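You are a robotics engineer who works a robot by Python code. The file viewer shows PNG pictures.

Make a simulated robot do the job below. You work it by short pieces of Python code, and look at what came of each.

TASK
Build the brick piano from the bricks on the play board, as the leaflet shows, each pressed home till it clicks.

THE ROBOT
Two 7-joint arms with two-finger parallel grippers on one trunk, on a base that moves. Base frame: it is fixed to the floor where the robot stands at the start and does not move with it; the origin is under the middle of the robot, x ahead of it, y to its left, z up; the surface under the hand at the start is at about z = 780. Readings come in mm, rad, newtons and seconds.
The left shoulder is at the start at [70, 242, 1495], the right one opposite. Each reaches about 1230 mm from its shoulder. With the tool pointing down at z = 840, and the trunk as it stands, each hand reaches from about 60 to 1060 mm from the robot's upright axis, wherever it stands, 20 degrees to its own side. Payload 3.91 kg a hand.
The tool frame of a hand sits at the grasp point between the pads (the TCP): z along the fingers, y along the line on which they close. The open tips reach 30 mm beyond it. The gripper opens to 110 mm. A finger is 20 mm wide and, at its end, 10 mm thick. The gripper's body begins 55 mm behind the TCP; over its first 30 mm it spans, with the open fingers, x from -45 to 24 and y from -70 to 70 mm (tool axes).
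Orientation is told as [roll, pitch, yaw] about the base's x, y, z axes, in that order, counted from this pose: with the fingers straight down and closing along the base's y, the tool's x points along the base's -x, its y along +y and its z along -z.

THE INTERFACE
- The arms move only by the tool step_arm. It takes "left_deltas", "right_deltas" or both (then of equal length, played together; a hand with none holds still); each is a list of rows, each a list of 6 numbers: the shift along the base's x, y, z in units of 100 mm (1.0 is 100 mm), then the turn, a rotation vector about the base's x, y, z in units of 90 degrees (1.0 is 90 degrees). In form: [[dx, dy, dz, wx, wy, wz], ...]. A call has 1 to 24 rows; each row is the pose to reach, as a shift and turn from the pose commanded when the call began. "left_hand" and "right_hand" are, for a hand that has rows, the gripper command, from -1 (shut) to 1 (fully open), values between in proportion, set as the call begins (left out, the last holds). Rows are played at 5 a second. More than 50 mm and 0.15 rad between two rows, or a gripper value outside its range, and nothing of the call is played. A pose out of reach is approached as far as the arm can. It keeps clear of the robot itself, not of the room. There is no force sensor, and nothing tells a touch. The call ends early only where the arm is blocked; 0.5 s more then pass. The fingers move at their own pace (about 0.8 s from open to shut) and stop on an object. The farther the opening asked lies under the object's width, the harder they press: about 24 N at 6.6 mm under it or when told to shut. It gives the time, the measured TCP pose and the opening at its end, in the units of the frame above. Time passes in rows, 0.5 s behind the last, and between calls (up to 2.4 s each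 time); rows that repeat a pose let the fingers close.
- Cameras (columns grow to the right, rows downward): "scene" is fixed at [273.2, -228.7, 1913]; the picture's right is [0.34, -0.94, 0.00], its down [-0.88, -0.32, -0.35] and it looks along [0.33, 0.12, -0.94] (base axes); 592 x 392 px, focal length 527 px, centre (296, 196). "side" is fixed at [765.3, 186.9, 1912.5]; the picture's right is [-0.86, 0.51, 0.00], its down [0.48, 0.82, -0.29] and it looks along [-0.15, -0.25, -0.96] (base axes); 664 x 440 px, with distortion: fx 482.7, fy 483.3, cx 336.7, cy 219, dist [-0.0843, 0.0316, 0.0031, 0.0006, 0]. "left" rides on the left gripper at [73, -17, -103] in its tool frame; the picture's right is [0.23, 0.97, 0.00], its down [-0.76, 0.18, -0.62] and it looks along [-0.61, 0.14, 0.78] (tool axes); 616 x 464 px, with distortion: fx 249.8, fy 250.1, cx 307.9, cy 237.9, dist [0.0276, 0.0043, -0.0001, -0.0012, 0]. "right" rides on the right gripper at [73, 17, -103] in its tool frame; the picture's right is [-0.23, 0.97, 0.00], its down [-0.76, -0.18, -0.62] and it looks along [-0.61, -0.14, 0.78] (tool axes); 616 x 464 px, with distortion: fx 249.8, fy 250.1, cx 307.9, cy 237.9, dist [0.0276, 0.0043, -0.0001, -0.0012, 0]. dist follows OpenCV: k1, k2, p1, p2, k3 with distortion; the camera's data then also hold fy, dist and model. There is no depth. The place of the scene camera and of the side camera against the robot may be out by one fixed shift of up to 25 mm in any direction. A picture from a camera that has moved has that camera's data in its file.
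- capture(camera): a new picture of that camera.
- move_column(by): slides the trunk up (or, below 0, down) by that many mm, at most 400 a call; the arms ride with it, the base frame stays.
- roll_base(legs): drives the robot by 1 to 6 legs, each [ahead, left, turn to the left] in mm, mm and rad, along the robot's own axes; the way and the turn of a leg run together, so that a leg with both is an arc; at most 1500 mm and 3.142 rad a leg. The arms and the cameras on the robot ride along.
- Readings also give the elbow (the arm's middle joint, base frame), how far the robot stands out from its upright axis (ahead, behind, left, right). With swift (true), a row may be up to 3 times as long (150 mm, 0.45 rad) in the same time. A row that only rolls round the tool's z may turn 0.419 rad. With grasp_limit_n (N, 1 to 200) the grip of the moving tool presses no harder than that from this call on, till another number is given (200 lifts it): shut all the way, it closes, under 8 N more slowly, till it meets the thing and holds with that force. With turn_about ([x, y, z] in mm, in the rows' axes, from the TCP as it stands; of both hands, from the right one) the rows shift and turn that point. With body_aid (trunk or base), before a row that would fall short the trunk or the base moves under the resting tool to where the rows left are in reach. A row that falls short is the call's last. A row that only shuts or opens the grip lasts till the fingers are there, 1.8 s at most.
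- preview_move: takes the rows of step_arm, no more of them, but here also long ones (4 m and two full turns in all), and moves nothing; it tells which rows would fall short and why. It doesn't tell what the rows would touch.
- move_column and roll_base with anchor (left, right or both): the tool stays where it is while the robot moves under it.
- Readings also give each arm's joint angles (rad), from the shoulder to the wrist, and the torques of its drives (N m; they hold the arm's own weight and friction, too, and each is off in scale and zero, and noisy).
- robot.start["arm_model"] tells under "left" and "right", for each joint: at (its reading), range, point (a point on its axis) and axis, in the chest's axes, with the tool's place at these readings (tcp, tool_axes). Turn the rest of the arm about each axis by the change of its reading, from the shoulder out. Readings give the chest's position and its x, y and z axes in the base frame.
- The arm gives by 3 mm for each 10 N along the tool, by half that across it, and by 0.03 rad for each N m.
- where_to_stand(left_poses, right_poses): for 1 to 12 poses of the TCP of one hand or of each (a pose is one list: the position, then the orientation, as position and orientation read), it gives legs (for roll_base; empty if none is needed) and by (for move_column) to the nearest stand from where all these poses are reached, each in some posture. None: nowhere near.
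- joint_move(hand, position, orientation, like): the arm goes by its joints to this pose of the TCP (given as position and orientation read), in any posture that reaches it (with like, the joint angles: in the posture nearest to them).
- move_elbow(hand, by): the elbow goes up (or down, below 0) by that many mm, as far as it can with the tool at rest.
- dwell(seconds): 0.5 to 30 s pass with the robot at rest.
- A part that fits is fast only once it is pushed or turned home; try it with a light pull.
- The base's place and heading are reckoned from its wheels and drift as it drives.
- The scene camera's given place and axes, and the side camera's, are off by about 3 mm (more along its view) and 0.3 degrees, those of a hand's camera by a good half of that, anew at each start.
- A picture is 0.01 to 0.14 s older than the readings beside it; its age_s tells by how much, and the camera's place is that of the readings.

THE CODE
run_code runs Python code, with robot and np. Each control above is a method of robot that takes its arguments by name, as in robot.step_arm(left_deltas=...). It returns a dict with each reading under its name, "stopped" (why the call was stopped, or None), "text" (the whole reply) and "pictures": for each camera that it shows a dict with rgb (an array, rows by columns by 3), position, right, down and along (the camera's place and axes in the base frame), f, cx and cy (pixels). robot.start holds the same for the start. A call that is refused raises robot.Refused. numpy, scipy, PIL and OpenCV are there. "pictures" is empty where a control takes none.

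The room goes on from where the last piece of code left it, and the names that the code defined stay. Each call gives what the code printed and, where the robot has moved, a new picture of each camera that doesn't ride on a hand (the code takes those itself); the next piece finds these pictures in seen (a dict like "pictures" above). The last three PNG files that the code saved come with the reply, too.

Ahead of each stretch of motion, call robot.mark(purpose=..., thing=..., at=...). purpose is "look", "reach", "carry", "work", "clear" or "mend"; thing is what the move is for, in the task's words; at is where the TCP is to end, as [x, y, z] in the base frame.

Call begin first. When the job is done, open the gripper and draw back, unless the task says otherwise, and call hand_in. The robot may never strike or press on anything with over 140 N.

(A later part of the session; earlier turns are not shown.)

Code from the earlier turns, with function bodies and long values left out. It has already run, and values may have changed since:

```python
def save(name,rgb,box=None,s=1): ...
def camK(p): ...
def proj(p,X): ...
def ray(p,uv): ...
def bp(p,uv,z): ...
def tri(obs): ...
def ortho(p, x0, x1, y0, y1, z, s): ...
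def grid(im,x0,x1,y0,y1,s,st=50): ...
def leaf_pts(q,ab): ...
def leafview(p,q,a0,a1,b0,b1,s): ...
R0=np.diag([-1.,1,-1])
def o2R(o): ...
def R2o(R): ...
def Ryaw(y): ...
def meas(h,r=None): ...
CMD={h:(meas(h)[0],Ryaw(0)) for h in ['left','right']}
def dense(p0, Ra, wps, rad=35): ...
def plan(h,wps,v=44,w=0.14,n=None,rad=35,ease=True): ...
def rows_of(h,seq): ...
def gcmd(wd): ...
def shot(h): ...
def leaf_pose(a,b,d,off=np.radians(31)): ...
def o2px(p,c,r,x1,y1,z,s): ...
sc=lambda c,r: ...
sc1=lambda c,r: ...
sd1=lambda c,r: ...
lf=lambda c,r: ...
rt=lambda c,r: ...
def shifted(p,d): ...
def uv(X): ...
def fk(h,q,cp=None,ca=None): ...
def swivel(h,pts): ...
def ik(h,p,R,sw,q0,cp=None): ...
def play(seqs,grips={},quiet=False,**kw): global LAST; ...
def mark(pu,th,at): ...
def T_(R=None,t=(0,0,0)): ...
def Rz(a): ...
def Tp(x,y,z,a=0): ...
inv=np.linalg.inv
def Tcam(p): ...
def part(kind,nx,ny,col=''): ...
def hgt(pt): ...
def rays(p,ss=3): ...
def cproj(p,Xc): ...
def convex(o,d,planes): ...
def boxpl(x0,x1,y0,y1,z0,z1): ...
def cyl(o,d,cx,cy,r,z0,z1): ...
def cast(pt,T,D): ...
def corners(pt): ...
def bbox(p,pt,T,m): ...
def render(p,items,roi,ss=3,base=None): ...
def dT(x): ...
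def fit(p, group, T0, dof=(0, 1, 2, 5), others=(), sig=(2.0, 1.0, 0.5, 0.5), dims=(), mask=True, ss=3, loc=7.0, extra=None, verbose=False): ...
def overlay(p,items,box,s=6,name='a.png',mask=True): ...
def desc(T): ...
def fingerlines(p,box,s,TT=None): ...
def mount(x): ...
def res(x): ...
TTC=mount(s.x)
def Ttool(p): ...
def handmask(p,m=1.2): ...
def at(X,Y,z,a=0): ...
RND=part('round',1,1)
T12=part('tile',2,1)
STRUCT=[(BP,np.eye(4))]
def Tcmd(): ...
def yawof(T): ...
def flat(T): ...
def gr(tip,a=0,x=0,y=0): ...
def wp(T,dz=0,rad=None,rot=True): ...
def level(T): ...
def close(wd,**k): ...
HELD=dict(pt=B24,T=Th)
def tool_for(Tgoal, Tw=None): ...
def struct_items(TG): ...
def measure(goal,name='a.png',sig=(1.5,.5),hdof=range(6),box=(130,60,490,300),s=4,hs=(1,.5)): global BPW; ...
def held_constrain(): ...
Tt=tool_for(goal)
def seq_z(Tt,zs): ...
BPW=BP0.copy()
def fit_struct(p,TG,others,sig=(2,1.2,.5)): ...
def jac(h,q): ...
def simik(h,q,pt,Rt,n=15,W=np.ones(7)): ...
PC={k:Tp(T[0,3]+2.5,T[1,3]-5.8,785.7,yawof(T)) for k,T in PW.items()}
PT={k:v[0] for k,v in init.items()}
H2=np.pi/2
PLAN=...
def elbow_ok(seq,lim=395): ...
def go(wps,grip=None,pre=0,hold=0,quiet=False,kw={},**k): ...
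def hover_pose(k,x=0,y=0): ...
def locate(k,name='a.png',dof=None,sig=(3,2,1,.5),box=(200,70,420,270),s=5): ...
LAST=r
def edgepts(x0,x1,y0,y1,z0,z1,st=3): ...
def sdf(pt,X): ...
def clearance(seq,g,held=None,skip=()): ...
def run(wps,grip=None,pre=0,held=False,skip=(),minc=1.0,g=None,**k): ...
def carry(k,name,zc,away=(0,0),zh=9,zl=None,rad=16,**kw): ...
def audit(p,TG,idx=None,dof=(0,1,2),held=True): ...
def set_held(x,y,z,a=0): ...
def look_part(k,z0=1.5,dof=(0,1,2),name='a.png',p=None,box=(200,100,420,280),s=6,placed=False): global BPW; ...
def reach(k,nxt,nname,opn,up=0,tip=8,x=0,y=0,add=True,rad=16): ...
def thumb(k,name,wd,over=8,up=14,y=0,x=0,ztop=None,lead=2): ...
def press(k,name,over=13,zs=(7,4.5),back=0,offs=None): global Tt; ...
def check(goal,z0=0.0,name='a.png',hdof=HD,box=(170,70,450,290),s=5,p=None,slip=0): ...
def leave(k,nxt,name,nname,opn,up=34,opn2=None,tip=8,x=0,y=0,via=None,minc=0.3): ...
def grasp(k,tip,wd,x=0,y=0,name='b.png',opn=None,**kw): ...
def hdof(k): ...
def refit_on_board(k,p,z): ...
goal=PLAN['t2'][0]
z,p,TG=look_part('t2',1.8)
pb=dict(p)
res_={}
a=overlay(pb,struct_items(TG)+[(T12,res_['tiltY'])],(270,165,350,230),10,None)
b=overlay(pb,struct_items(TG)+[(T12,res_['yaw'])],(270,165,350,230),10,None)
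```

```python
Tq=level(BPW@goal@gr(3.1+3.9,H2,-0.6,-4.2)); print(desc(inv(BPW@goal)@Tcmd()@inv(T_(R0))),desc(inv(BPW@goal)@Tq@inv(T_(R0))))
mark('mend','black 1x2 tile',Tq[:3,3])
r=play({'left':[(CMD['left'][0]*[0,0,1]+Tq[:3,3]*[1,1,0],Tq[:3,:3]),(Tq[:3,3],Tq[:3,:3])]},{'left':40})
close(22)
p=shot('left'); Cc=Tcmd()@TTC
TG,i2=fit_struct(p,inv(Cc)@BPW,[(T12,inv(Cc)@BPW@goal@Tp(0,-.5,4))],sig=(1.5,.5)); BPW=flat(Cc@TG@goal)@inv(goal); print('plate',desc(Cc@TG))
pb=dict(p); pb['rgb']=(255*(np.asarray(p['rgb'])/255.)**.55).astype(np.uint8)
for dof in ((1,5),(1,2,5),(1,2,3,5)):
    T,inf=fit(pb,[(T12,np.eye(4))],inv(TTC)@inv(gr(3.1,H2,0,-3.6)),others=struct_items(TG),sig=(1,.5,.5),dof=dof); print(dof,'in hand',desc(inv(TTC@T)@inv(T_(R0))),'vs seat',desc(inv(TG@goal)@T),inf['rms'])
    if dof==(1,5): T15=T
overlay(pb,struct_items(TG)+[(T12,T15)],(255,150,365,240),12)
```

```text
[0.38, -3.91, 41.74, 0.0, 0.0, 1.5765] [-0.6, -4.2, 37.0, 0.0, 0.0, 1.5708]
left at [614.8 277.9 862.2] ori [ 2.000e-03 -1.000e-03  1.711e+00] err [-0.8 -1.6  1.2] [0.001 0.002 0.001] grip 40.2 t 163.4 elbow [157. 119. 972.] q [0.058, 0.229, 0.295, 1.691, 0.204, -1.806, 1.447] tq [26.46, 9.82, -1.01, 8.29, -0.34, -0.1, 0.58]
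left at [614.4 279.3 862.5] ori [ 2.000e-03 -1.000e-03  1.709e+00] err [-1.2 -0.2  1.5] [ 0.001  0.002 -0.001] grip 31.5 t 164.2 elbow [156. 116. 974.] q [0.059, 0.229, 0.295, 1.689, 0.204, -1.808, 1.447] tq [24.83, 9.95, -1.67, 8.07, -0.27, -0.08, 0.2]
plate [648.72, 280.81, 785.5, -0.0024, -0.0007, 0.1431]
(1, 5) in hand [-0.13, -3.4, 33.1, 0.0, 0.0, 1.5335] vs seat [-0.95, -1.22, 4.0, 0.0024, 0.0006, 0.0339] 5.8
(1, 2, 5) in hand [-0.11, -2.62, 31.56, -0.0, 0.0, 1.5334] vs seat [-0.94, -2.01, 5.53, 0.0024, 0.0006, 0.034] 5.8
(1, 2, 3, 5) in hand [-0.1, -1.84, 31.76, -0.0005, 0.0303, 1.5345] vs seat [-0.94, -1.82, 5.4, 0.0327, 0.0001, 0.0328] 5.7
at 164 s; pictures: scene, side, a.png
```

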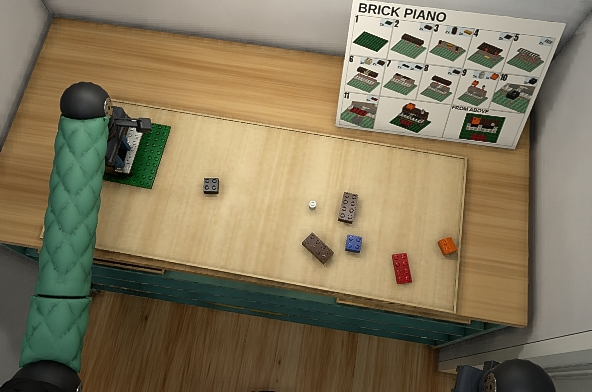

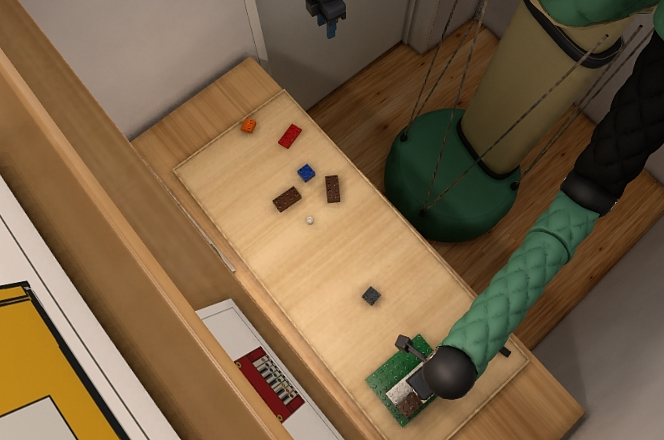

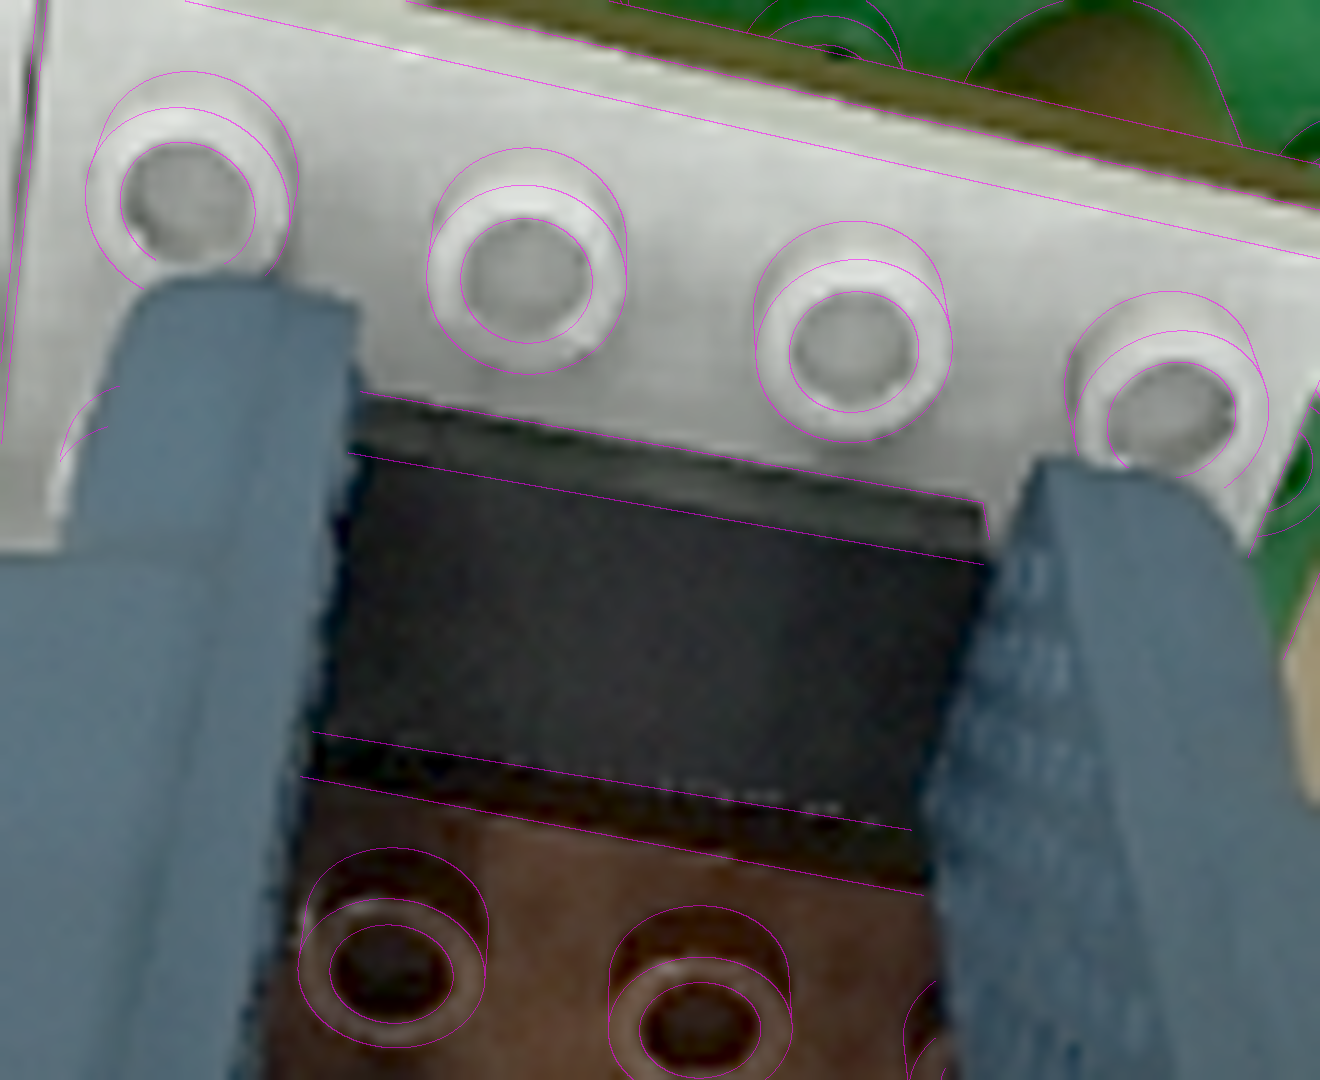

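```python
set_held(-0.1,-3.25,32.8,1.545)
Tt=tool_for(goal); mark('mend','black 1x2 tile',Tt[:3,3])
r=play({'left':seq_z(Tt,[5.2,2.0])})
def tile_look(k,z0=3,name='a.png',box=(255,150,365,240),s=12):
    global BPW
    goal=PLAN[k][0]; pt=PT[k]; p=shot('left'); Cc=Tcmd()@TTC; TG=inv(Cc)@BPW; E=inv(TG@goal)@HELD['T']; TG=TG@Tp(0,0,E[2,3]-z0)
    TG,i2=fit_struct(p,TG,[(pt,HELD['T'])],sig=(1.5,.5)); print('plate',desc(Cc@TG),'tcp vs seat',desc(inv(TTC@TG@goal)@inv(T_(R0))))
    pb=dict(p); pb['rgb']=(255*(np.asarray(p['rgb'])/255.)**.55).astype(np.uint8)
    T,inf=fit(pb,[(pt,np.eye(4))],HELD['T'],others=struct_items(TG),sig=(1,.5,.5),dof=(1,5)); print('in hand',desc(inv(TTC@T)@inv(T_(R0))),'vs seat',desc(inv(TG@goal)@T),inf['rms'])
    overlay(pb,struct_items(TG)+[(pt,T)],box,s,name); return p,TG,T
p,TG,T=tile_look('t2')
```

```text
left at [615.6 280.6 861.5] ori [ 0.004 -0.003  1.695] err [-0.6 -0.4  2.8] [0.002 0.004 0.007] grip 31.5 t 165.0 elbow [157. 121. 972.] q [0.061, 0.234, 0.291, 1.681, 0.209, -1.805, 1.431] tq [22.74, 9.67, -1.3, 6.59, -0.25, -0.22, 0.46]
plate [648.76, 280.55, 784.54, -0.0029, -0.0026, 0.1392] tcp vs seat [0.05, -3.24, 35.81, 0.0027, -0.0028, 1.5489]
in hand [-0.13, -3.26, 32.8, -0.0, 0.0, 1.5353] vs seat [0.05, 0.12, 3.02, 0.0029, 0.0026, 0.0136] 5.4
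at 165 s; pictures: scene, side, a.png
```

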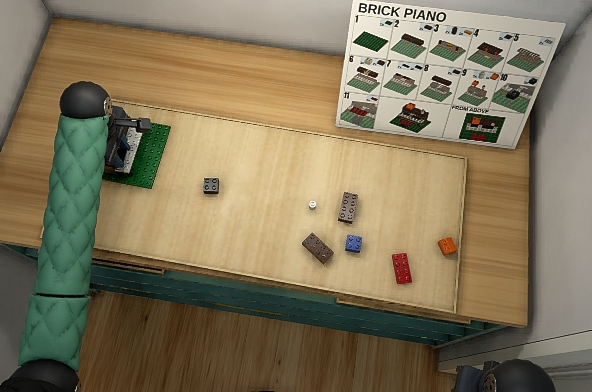

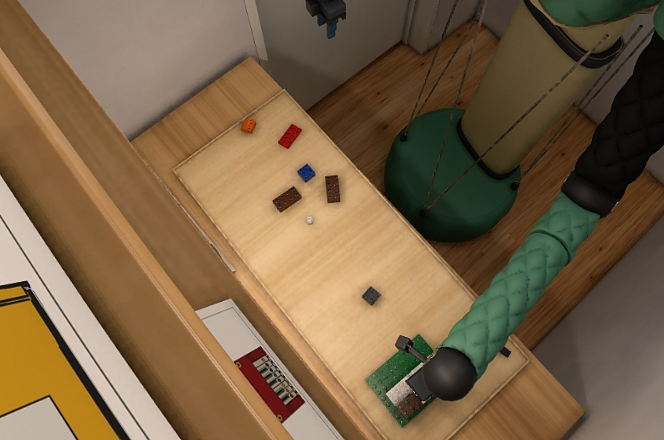

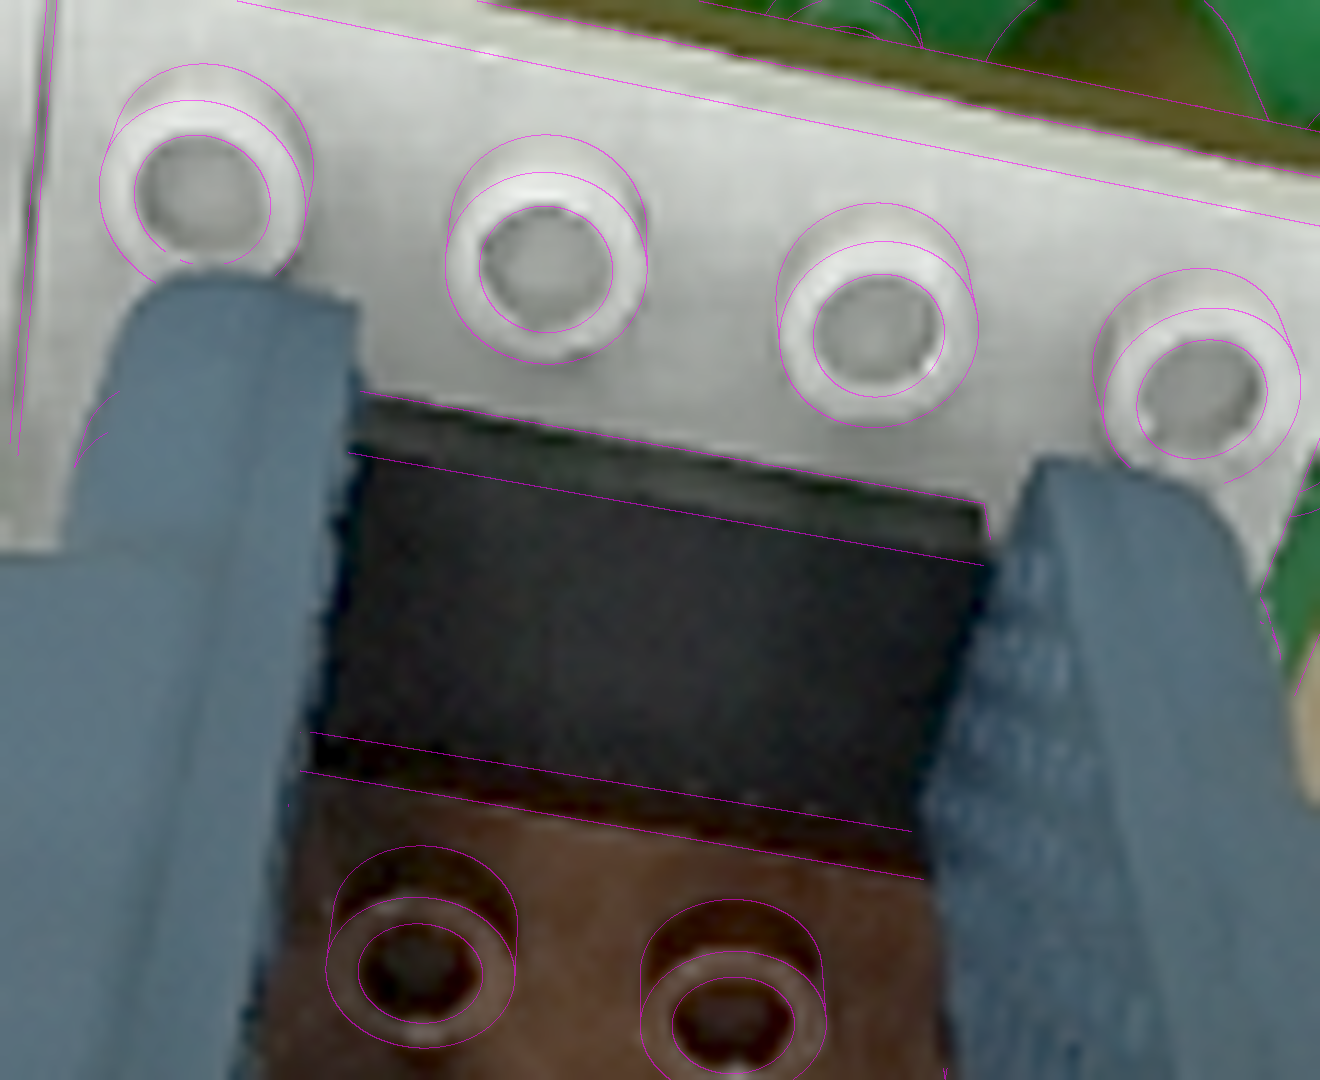

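```python
HELD['T']=T
mark('work','black 1x2 tile',Tt[:3,3])
r=play({'left':seq_z(Tt,[-2.5,-7,-7,-2,1.7])})
p,TG,T=tile_look('t2',2)
```

```text
left at [615.7 281.9 860.6] ori [ 2.000e-03 -1.000e-03  1.695e+00] err [-0.5  0.9  2.2] [0.001 0.002 0.007] grip 31.5 t 166.3 elbow [156. 121. 976.] q [0.061, 0.232, 0.291, 1.681, 0.209, -1.803, 1.431] tq [25.45, 9.57, -2.23, 7.52, -0.2, 0.06, 0.43]
plate [648.66, 280.57, 785.26, -0.0016, -0.0008, 0.1393] tcp vs seat [-0.0, -3.16, 34.73, 0.0008, -0.0015, 1.5488]
in hand [-0.13, -3.26, 32.8, -0.0, 0.0, 1.5365] vs seat [0.06, 0.15, 1.93, 0.0016, 0.0007, 0.0123] 5.3
at 166 s; pictures: scene, side, a.png
```

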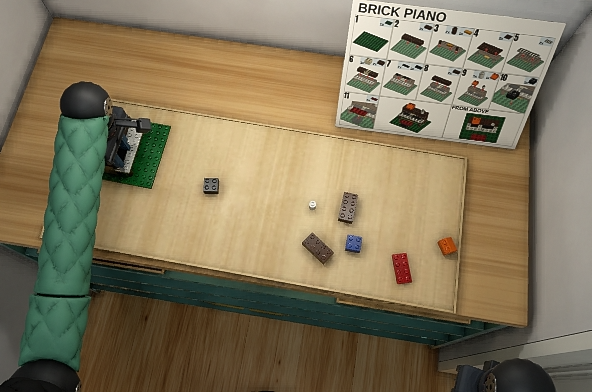

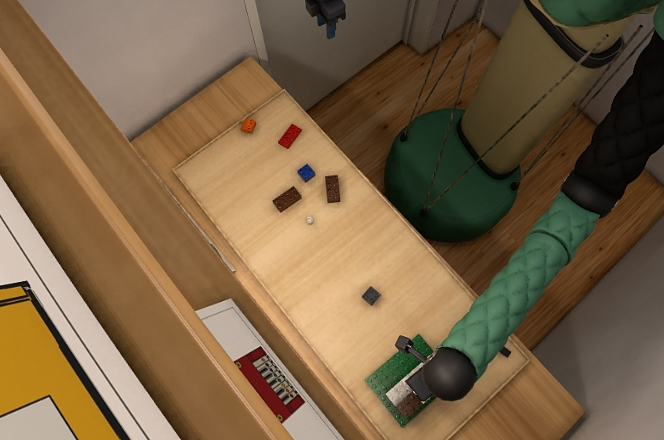

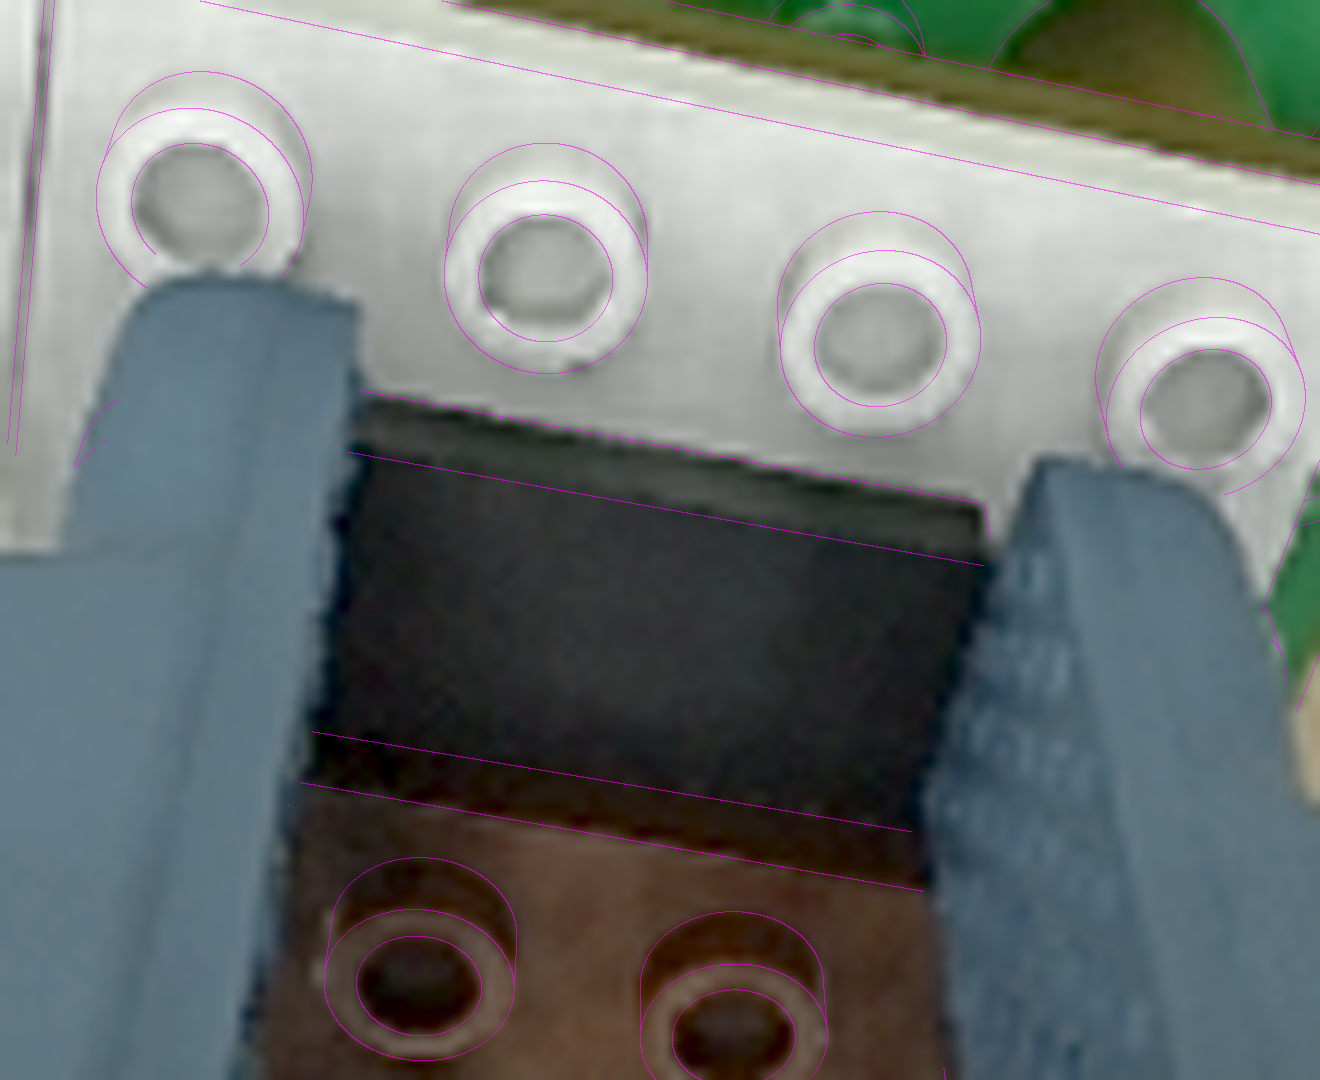

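```python
r=play({'left':[CMD['left']]+seq_z(Tt,[9])},{'left':36})
z,p,TG=look_part('t2',1.8,dof=(0,1,2,5))
```

```text
left at [615.1 280.9 867.9] ori [ 4.00e-03 -1.00e-03  1.69e+00] err [-1.1 -0.1  2.2] [0.001 0.004 0.002] grip 36.2 t 167.6 elbow [160. 121. 973.] q [0.063, 0.234, 0.293, 1.691, 0.211, -1.815, 1.428] tq [27.53, 10.29, -2.39, 7.39, -0.23, -0.05, 0.47]
plate [648.76, 280.24, 785.93, -0.0009, -0.001, 0.1373] 8.8
t2 height if centred 2.15 free [-0.02, 0.33, 1.51, 0.0, 0.0, 0.012] [0.02 0.03 0.06 0.  ]
at 168 s; pictures: scene, side, a.png
```

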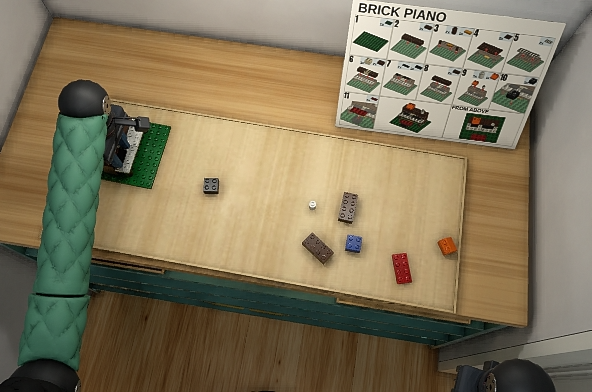

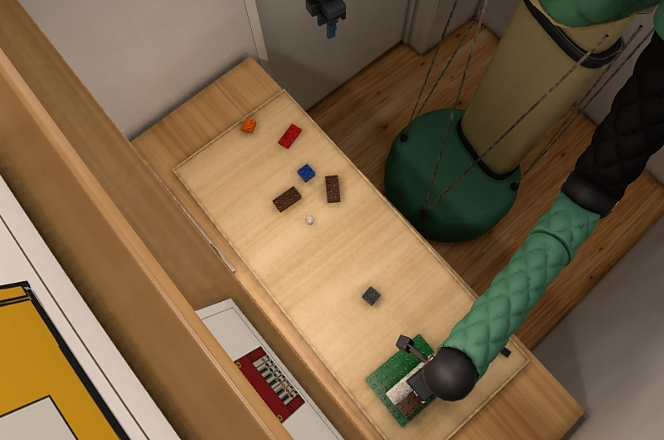

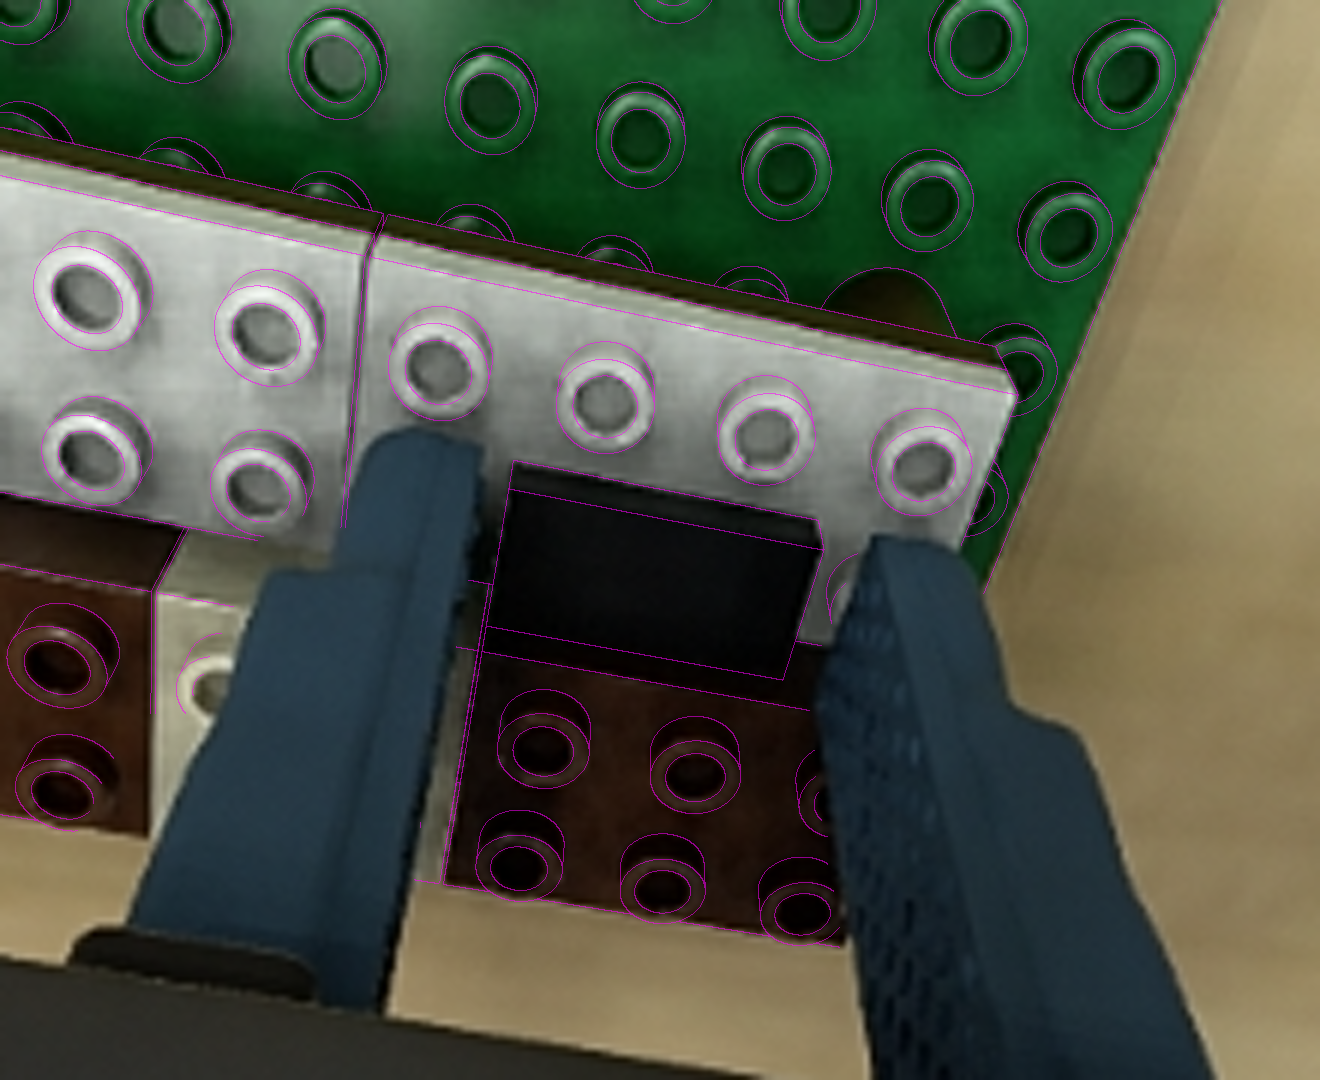

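```python
thumb('t2','black 1x2 tile',10,over=9,y=-4.2,lead=3,up=20)
z,p,TG=look_part('t2',0.4,dof=(0,1,2,5))
```

```text
left at [616.1 278.7 882.6] ori [ 5.000e-03 -1.000e-03  1.707e+00] err [-0.4 -0.9  1.9] [ 0.     0.005 -0.001] grip 10.3 t 170.0 elbow [162. 120. 976.] q [0.066, 0.234, 0.295, 1.717, 0.213, -1.845, 1.449] tq [27.09, 10.22, -2.61, 7.43, -0.36, -0.02, 0.38]
plate [648.79, 281.21, 785.62, -0.0002, -0.0011, 0.1397] 9.7
t2 height if centred 0.58 free [-0.06, 0.25, -0.13, 0.0, 0.0, 0.0009] [0.04 0.03 0.17 0.  ]
at 170 s; pictures: scene, side, a.png
```

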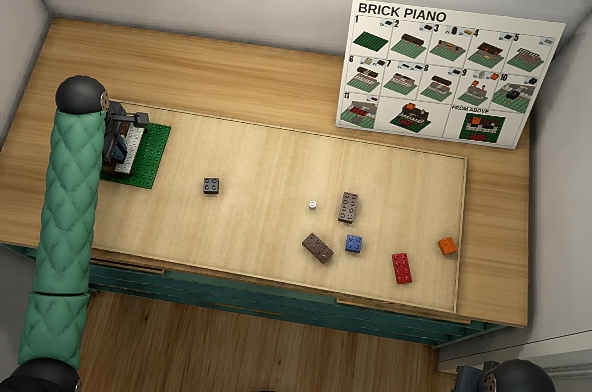

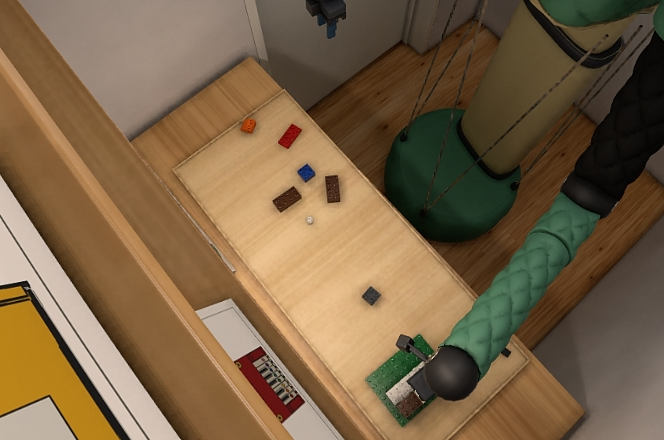

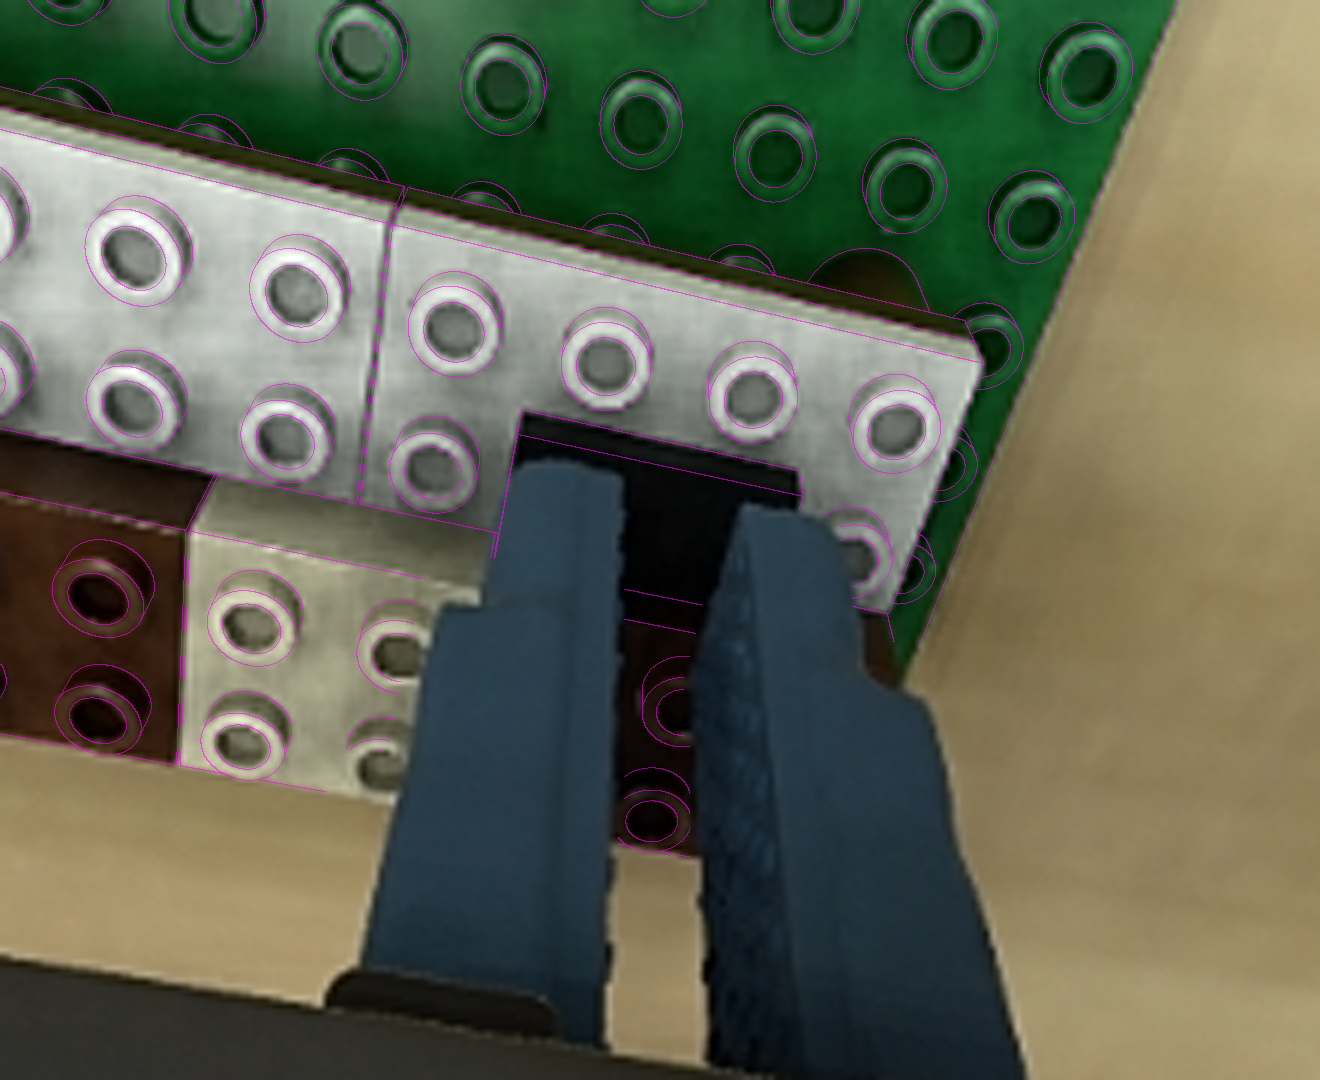

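```python
reach('t2','t3','black 1x3 tile',60,up=0,tip=3.1,y=-4)
p,T=locate('t3',box=(180,70,440,290),name='c.png',dof=(0,1,2,5))
```

```text
11 rows, clearance {'finger': (-1.7, 'S10', 3)} elbow 326.0
Traceback (most recent call last):
  File "code78", line 2, in <module>
    reach('t2','t3','black 1x3 tile',60,up=0,tip=3.1,y=-4)
    ~~~~~^^^^^^^^^^^^^^^^^^^^^^^^^^^^^^^^^^^^^^^^^^^^^^^^^
  File "code43", line 5, in reach
    run(([wp(T0,up,rad,False)] if up else [])+[wp(Hh)],grip=opn)
    ~~~^^^^^^^^^^^^^^^^^^^^^^^^^^^^^^^^^^^^^^^^^^^^^^^^^^^^^^^^^
  File "code29", line 41, in run
    if min(v[0] for v in c.values())<minc: raise RuntimeError('too close')
                                           ^^^^^^^^^^^^^^^^^^^^^^^^^^^^^^^
RuntimeError: too close
at 170 s; pictures: none, as the robot has not moved
```

```python
Hh=hover_pose('t3',0,-4); T0=Tcmd()
mark('reach','black 1x3 tile',(PC['t3']@gr(3.1,H2,0,-4))[:3,3])
pm=T0[:3,3]*0.5+Hh[:3,3]*0.5; pm[2]=T0[2,3]+4
run([(pm,None,70),wp(Hh)],grip=60,minc=4)
p,T=locate('t3',box=(180,70,440,290),name='c.png',dof=(0,1,2,5))
print(len(STRUCT))
```

```text
11 rows, clearance {'finger': (8.8, 'S10', 4)} elbow 325.0
left at [434.3 325.5 850.3] ori [ 0.002 -0.004  0.376] err [-1.4 -1.   2. ] [ 0.003 -0.003  0.003] grip 60.2 t 172.7 elbow [ -16.  320. 1067.] q [-0.394, 0.585, 0.211, 1.918, 0.613, -1.574, 0.4] tq [5.61, 15.61, 2.92, 6.05, -0.34, -0.14, 0.5]
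t3 was [439.4, 327.94, 785.94, 0.0, 0.0, -1.1977] now [438.38, 328.09, 785.36, -0.0, 0.0, -1.196] 5.5 [0.02 0.03 0.06 0.  ]
14
at 173 s; pictures: scene, side, c.png
```

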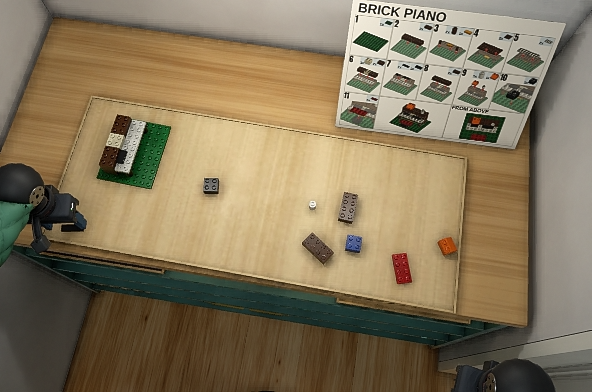

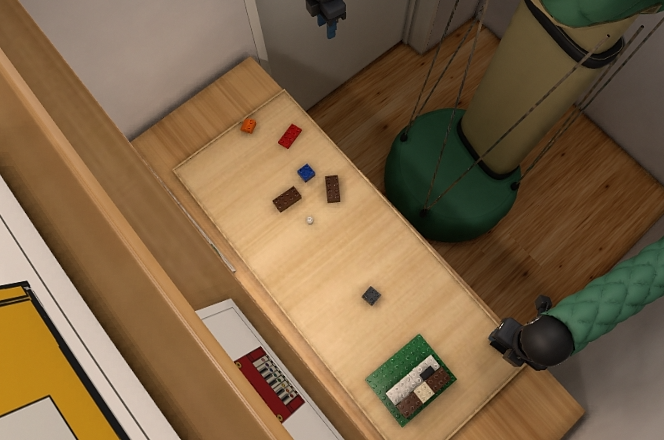

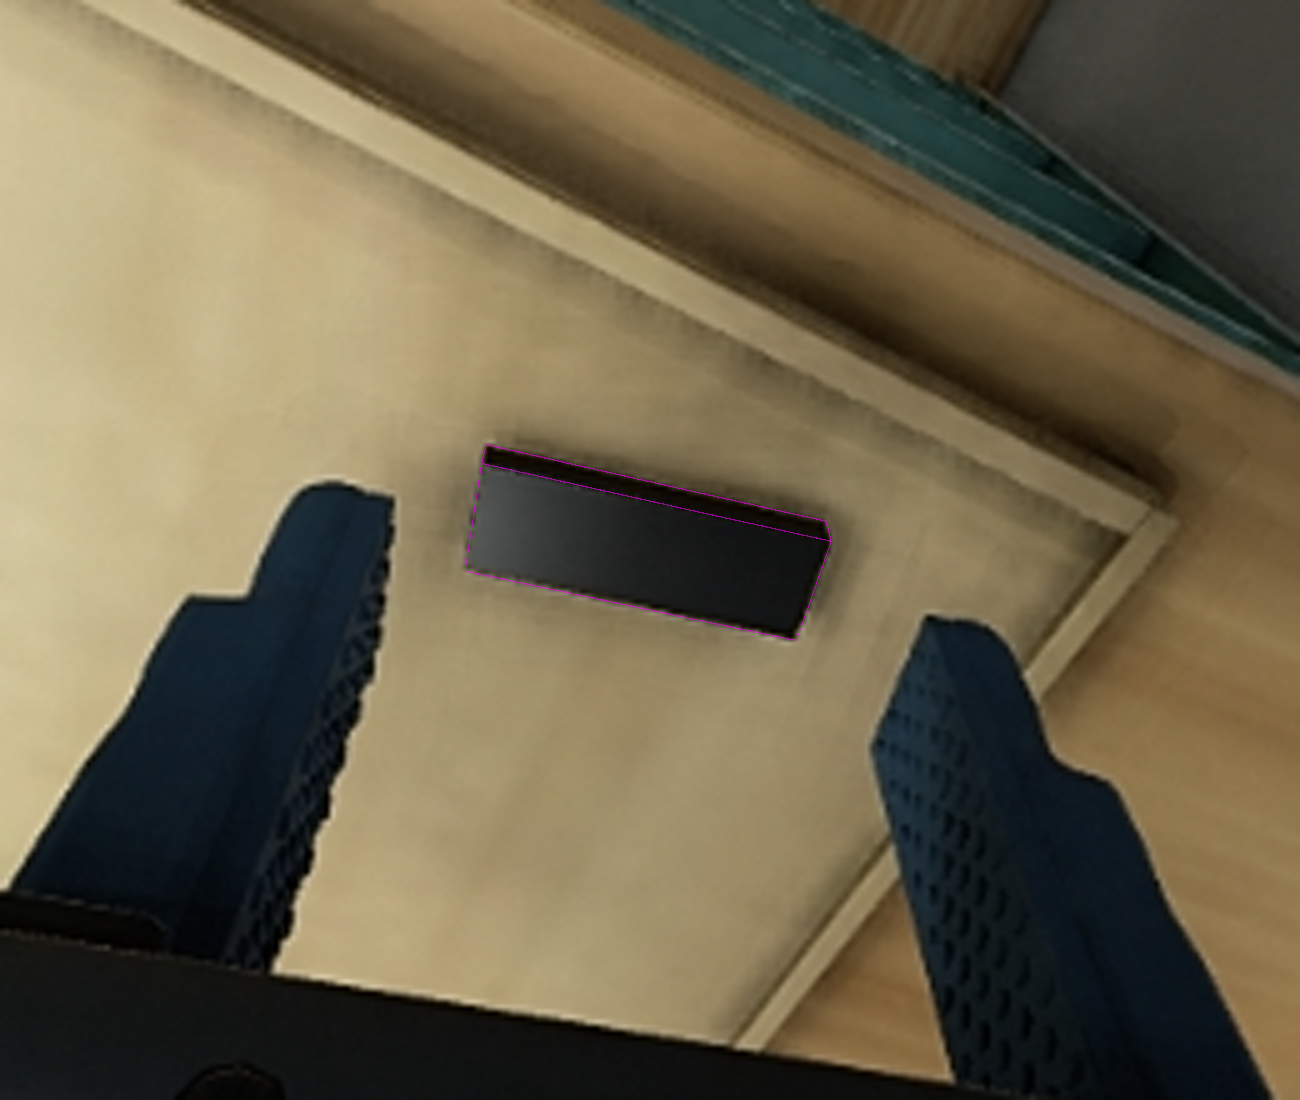

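```python
refit_on_board('t3',p,785.65)
pg=grasp('t3',3.4,38,y=-4.2)
assert 46<LAST['left_grip_width']<48.5
carry('t3','black 1x3 tile',28,away=(0,-3),rad=10)
goal=PLAN['t3'][0]
E,p,TG=measure(goal,hdof=hdof('t3'))
audit(p,TG,idx=[13],dof=(2,)); audit(p,TG,idx=[13])
```

```text
t3 [438.27, 327.99, 785.65, 0.0, 0.0, -1.1957]
2 rows, clearance {'finger': (99, None)} elbow 324.0
left at [433.9 324.9 820.1] ori [ 0.002 -0.004  0.376] err [-0.5 -1.6  1.1] [ 0.003 -0.003  0.001] grip 60.2 t 173.5 elbow [ -18.  316. 1064.] q [-0.387, 0.571, 0.187, 1.868, 0.593, -1.529, 0.386] tq [3.75, 17.34, 3.1, 6.75, -0.29, 0.11, 0.38]
left at [433.  326.4 821.7] ori [ 0.002 -0.002  0.376] err [-1.4 -0.1  2.7] [ 0.003 -0.001  0.001] grip 47.1 t 174.1 elbow [ -18.  312. 1062.] q [-0.389, 0.571, 0.188, 1.869, 0.595, -1.529, 0.384] tq [5.37, 16.55, 2.83, 6.01, -0.27, -0.01, 0.46]
in hand [-0.02, -4.9, 33.4, 0.0, 0.0, 1.5663] 4.6
12 rows, clearance {'finger': (5.9, 'S11', 11), 'part': (3.3, 'S11', 11)} elbow 315.0
left at [671.7 284.4 867.8] ori [-4.000e-03  1.000e-03  1.706e+00] err [-0.8 -0.3  1.4] [-0.    -0.004  0.   ] grip 47.4 t 177.0 elbow [213. 117. 986.] q [0.164, 0.244, 0.262, 1.578, 0.195, -1.791, 1.449] tq [32.72, 11.59, -1.95, 7.23, -0.33, -0.04, 0.45]
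held [0.01, -5.15, 33.4, 0.0, 0.0, 1.5725] 3.2 plate [648.02, 280.94, 785.21, -0.0033, 0.0036, 0.1373] 8.0
part vs seat [0.57, -2.68, 9.48, 0.0033, -0.0036, -0.0038]
part 13 tile off its seat by ([-0.0, 0.0, 0.29, 0.0, 0.0, 0.0], array([0.05], dtype=float32))
part 13 tile off its seat by ([5.68, -4.21, 8.87, 0.0, 0.0, 0.0], array([0.13, 0.11, 0.21], dtype=float32))
at 177 s; pictures: scene, side, b.png, a.png
```

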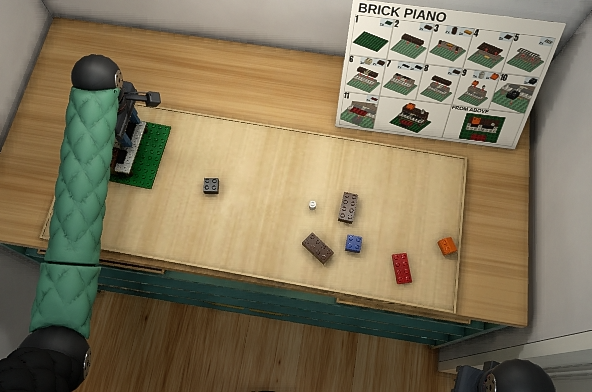

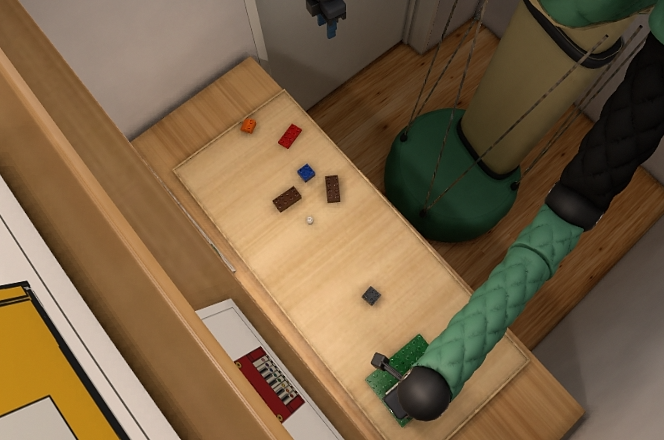

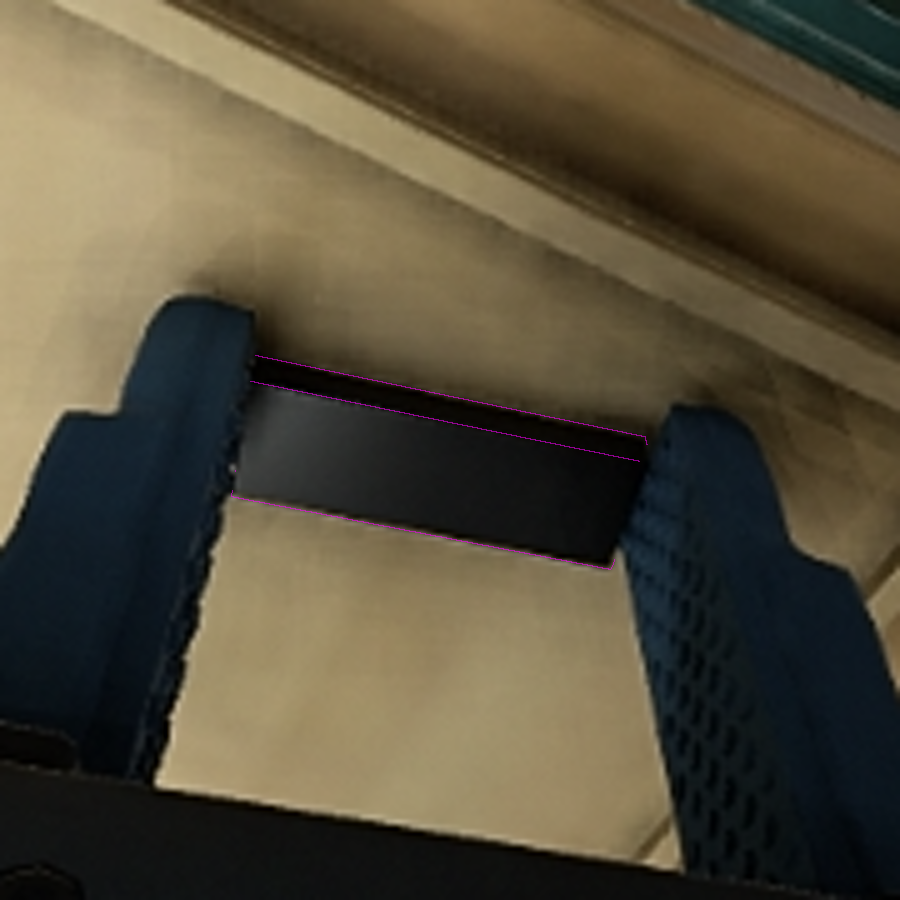

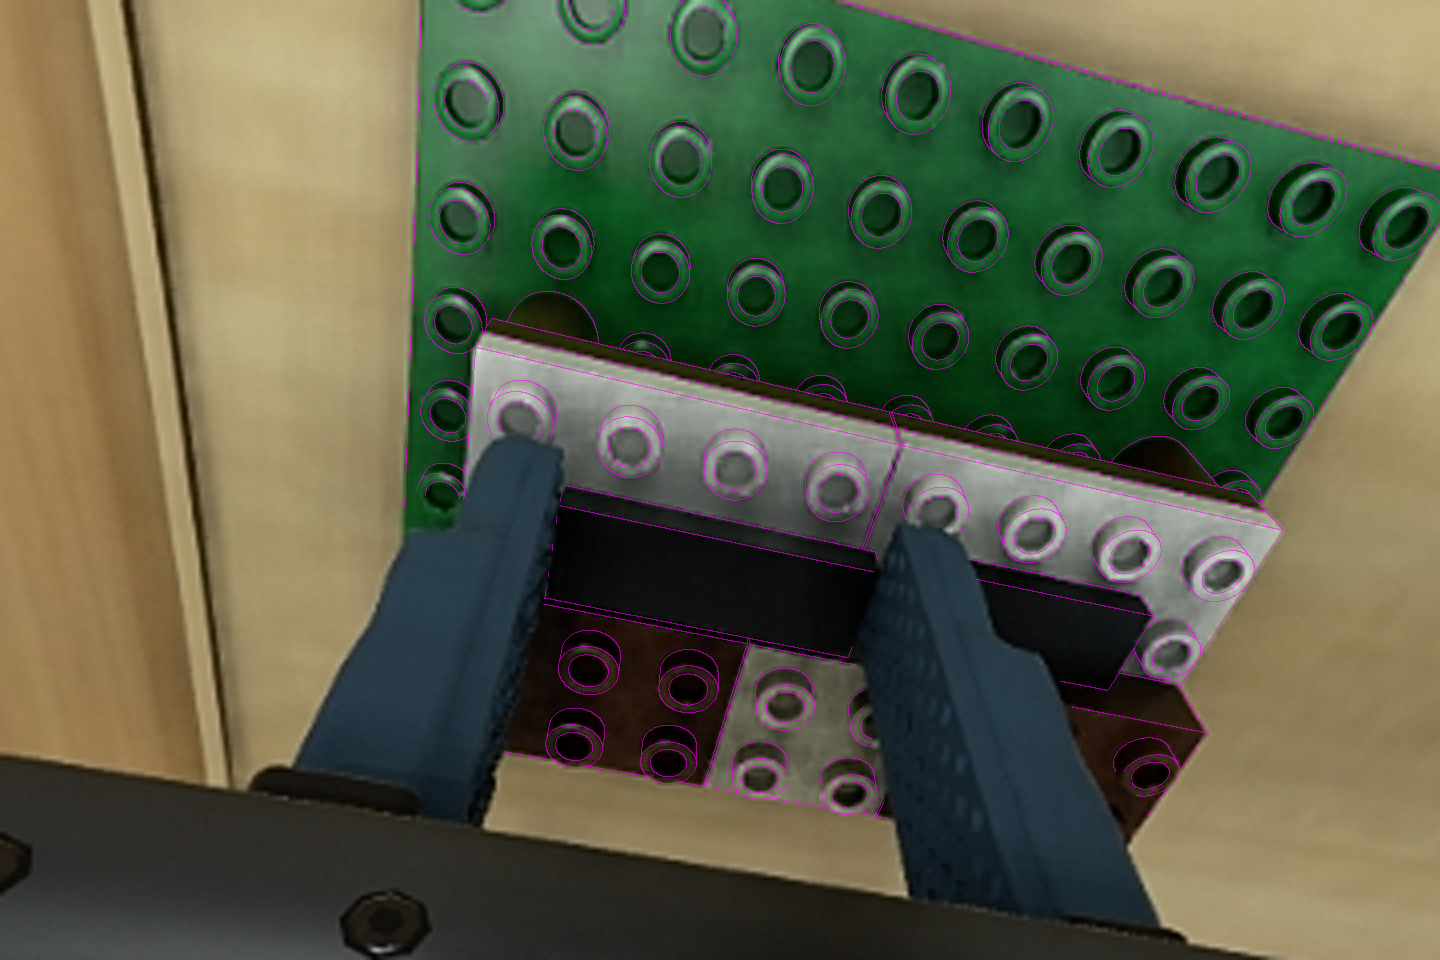

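```python
set_held(0,-4.85,33.4,1.569)
press('t3','black 1x3 tile',over=8,zs=(7,5),back=1.2)
p,TG,T=tile_look('t3',1.6,box=(245,150,385,250),s=10)
```

```text
left at [670.9 287.7 861. ] ori [-2.000e-03  1.000e-03  1.706e+00] err [-0.6  0.2  2.9] [-0.001 -0.002 -0.   ] grip 47.4 t 178.9 elbow [208. 119. 986.] q [0.161, 0.253, 0.258, 1.562, 0.204, -1.775, 1.45] tq [30.0, 9.44, -2.09, 7.64, -0.3, -0.02, 0.52]
plate [647.96, 281.1, 784.88, -0.0032, 0.0023, 0.1382] tcp vs seat [0.01, -5.15, 34.89, -0.0023, -0.0032, 1.5681]
in hand [-0.0, -5.16, 33.4, 0.0, 0.0, 1.5686] vs seat [0.09, 0.12, 1.51, 0.0032, -0.0023, -0.0005] 6.1
at 179 s; pictures: scene, side, a.png
```

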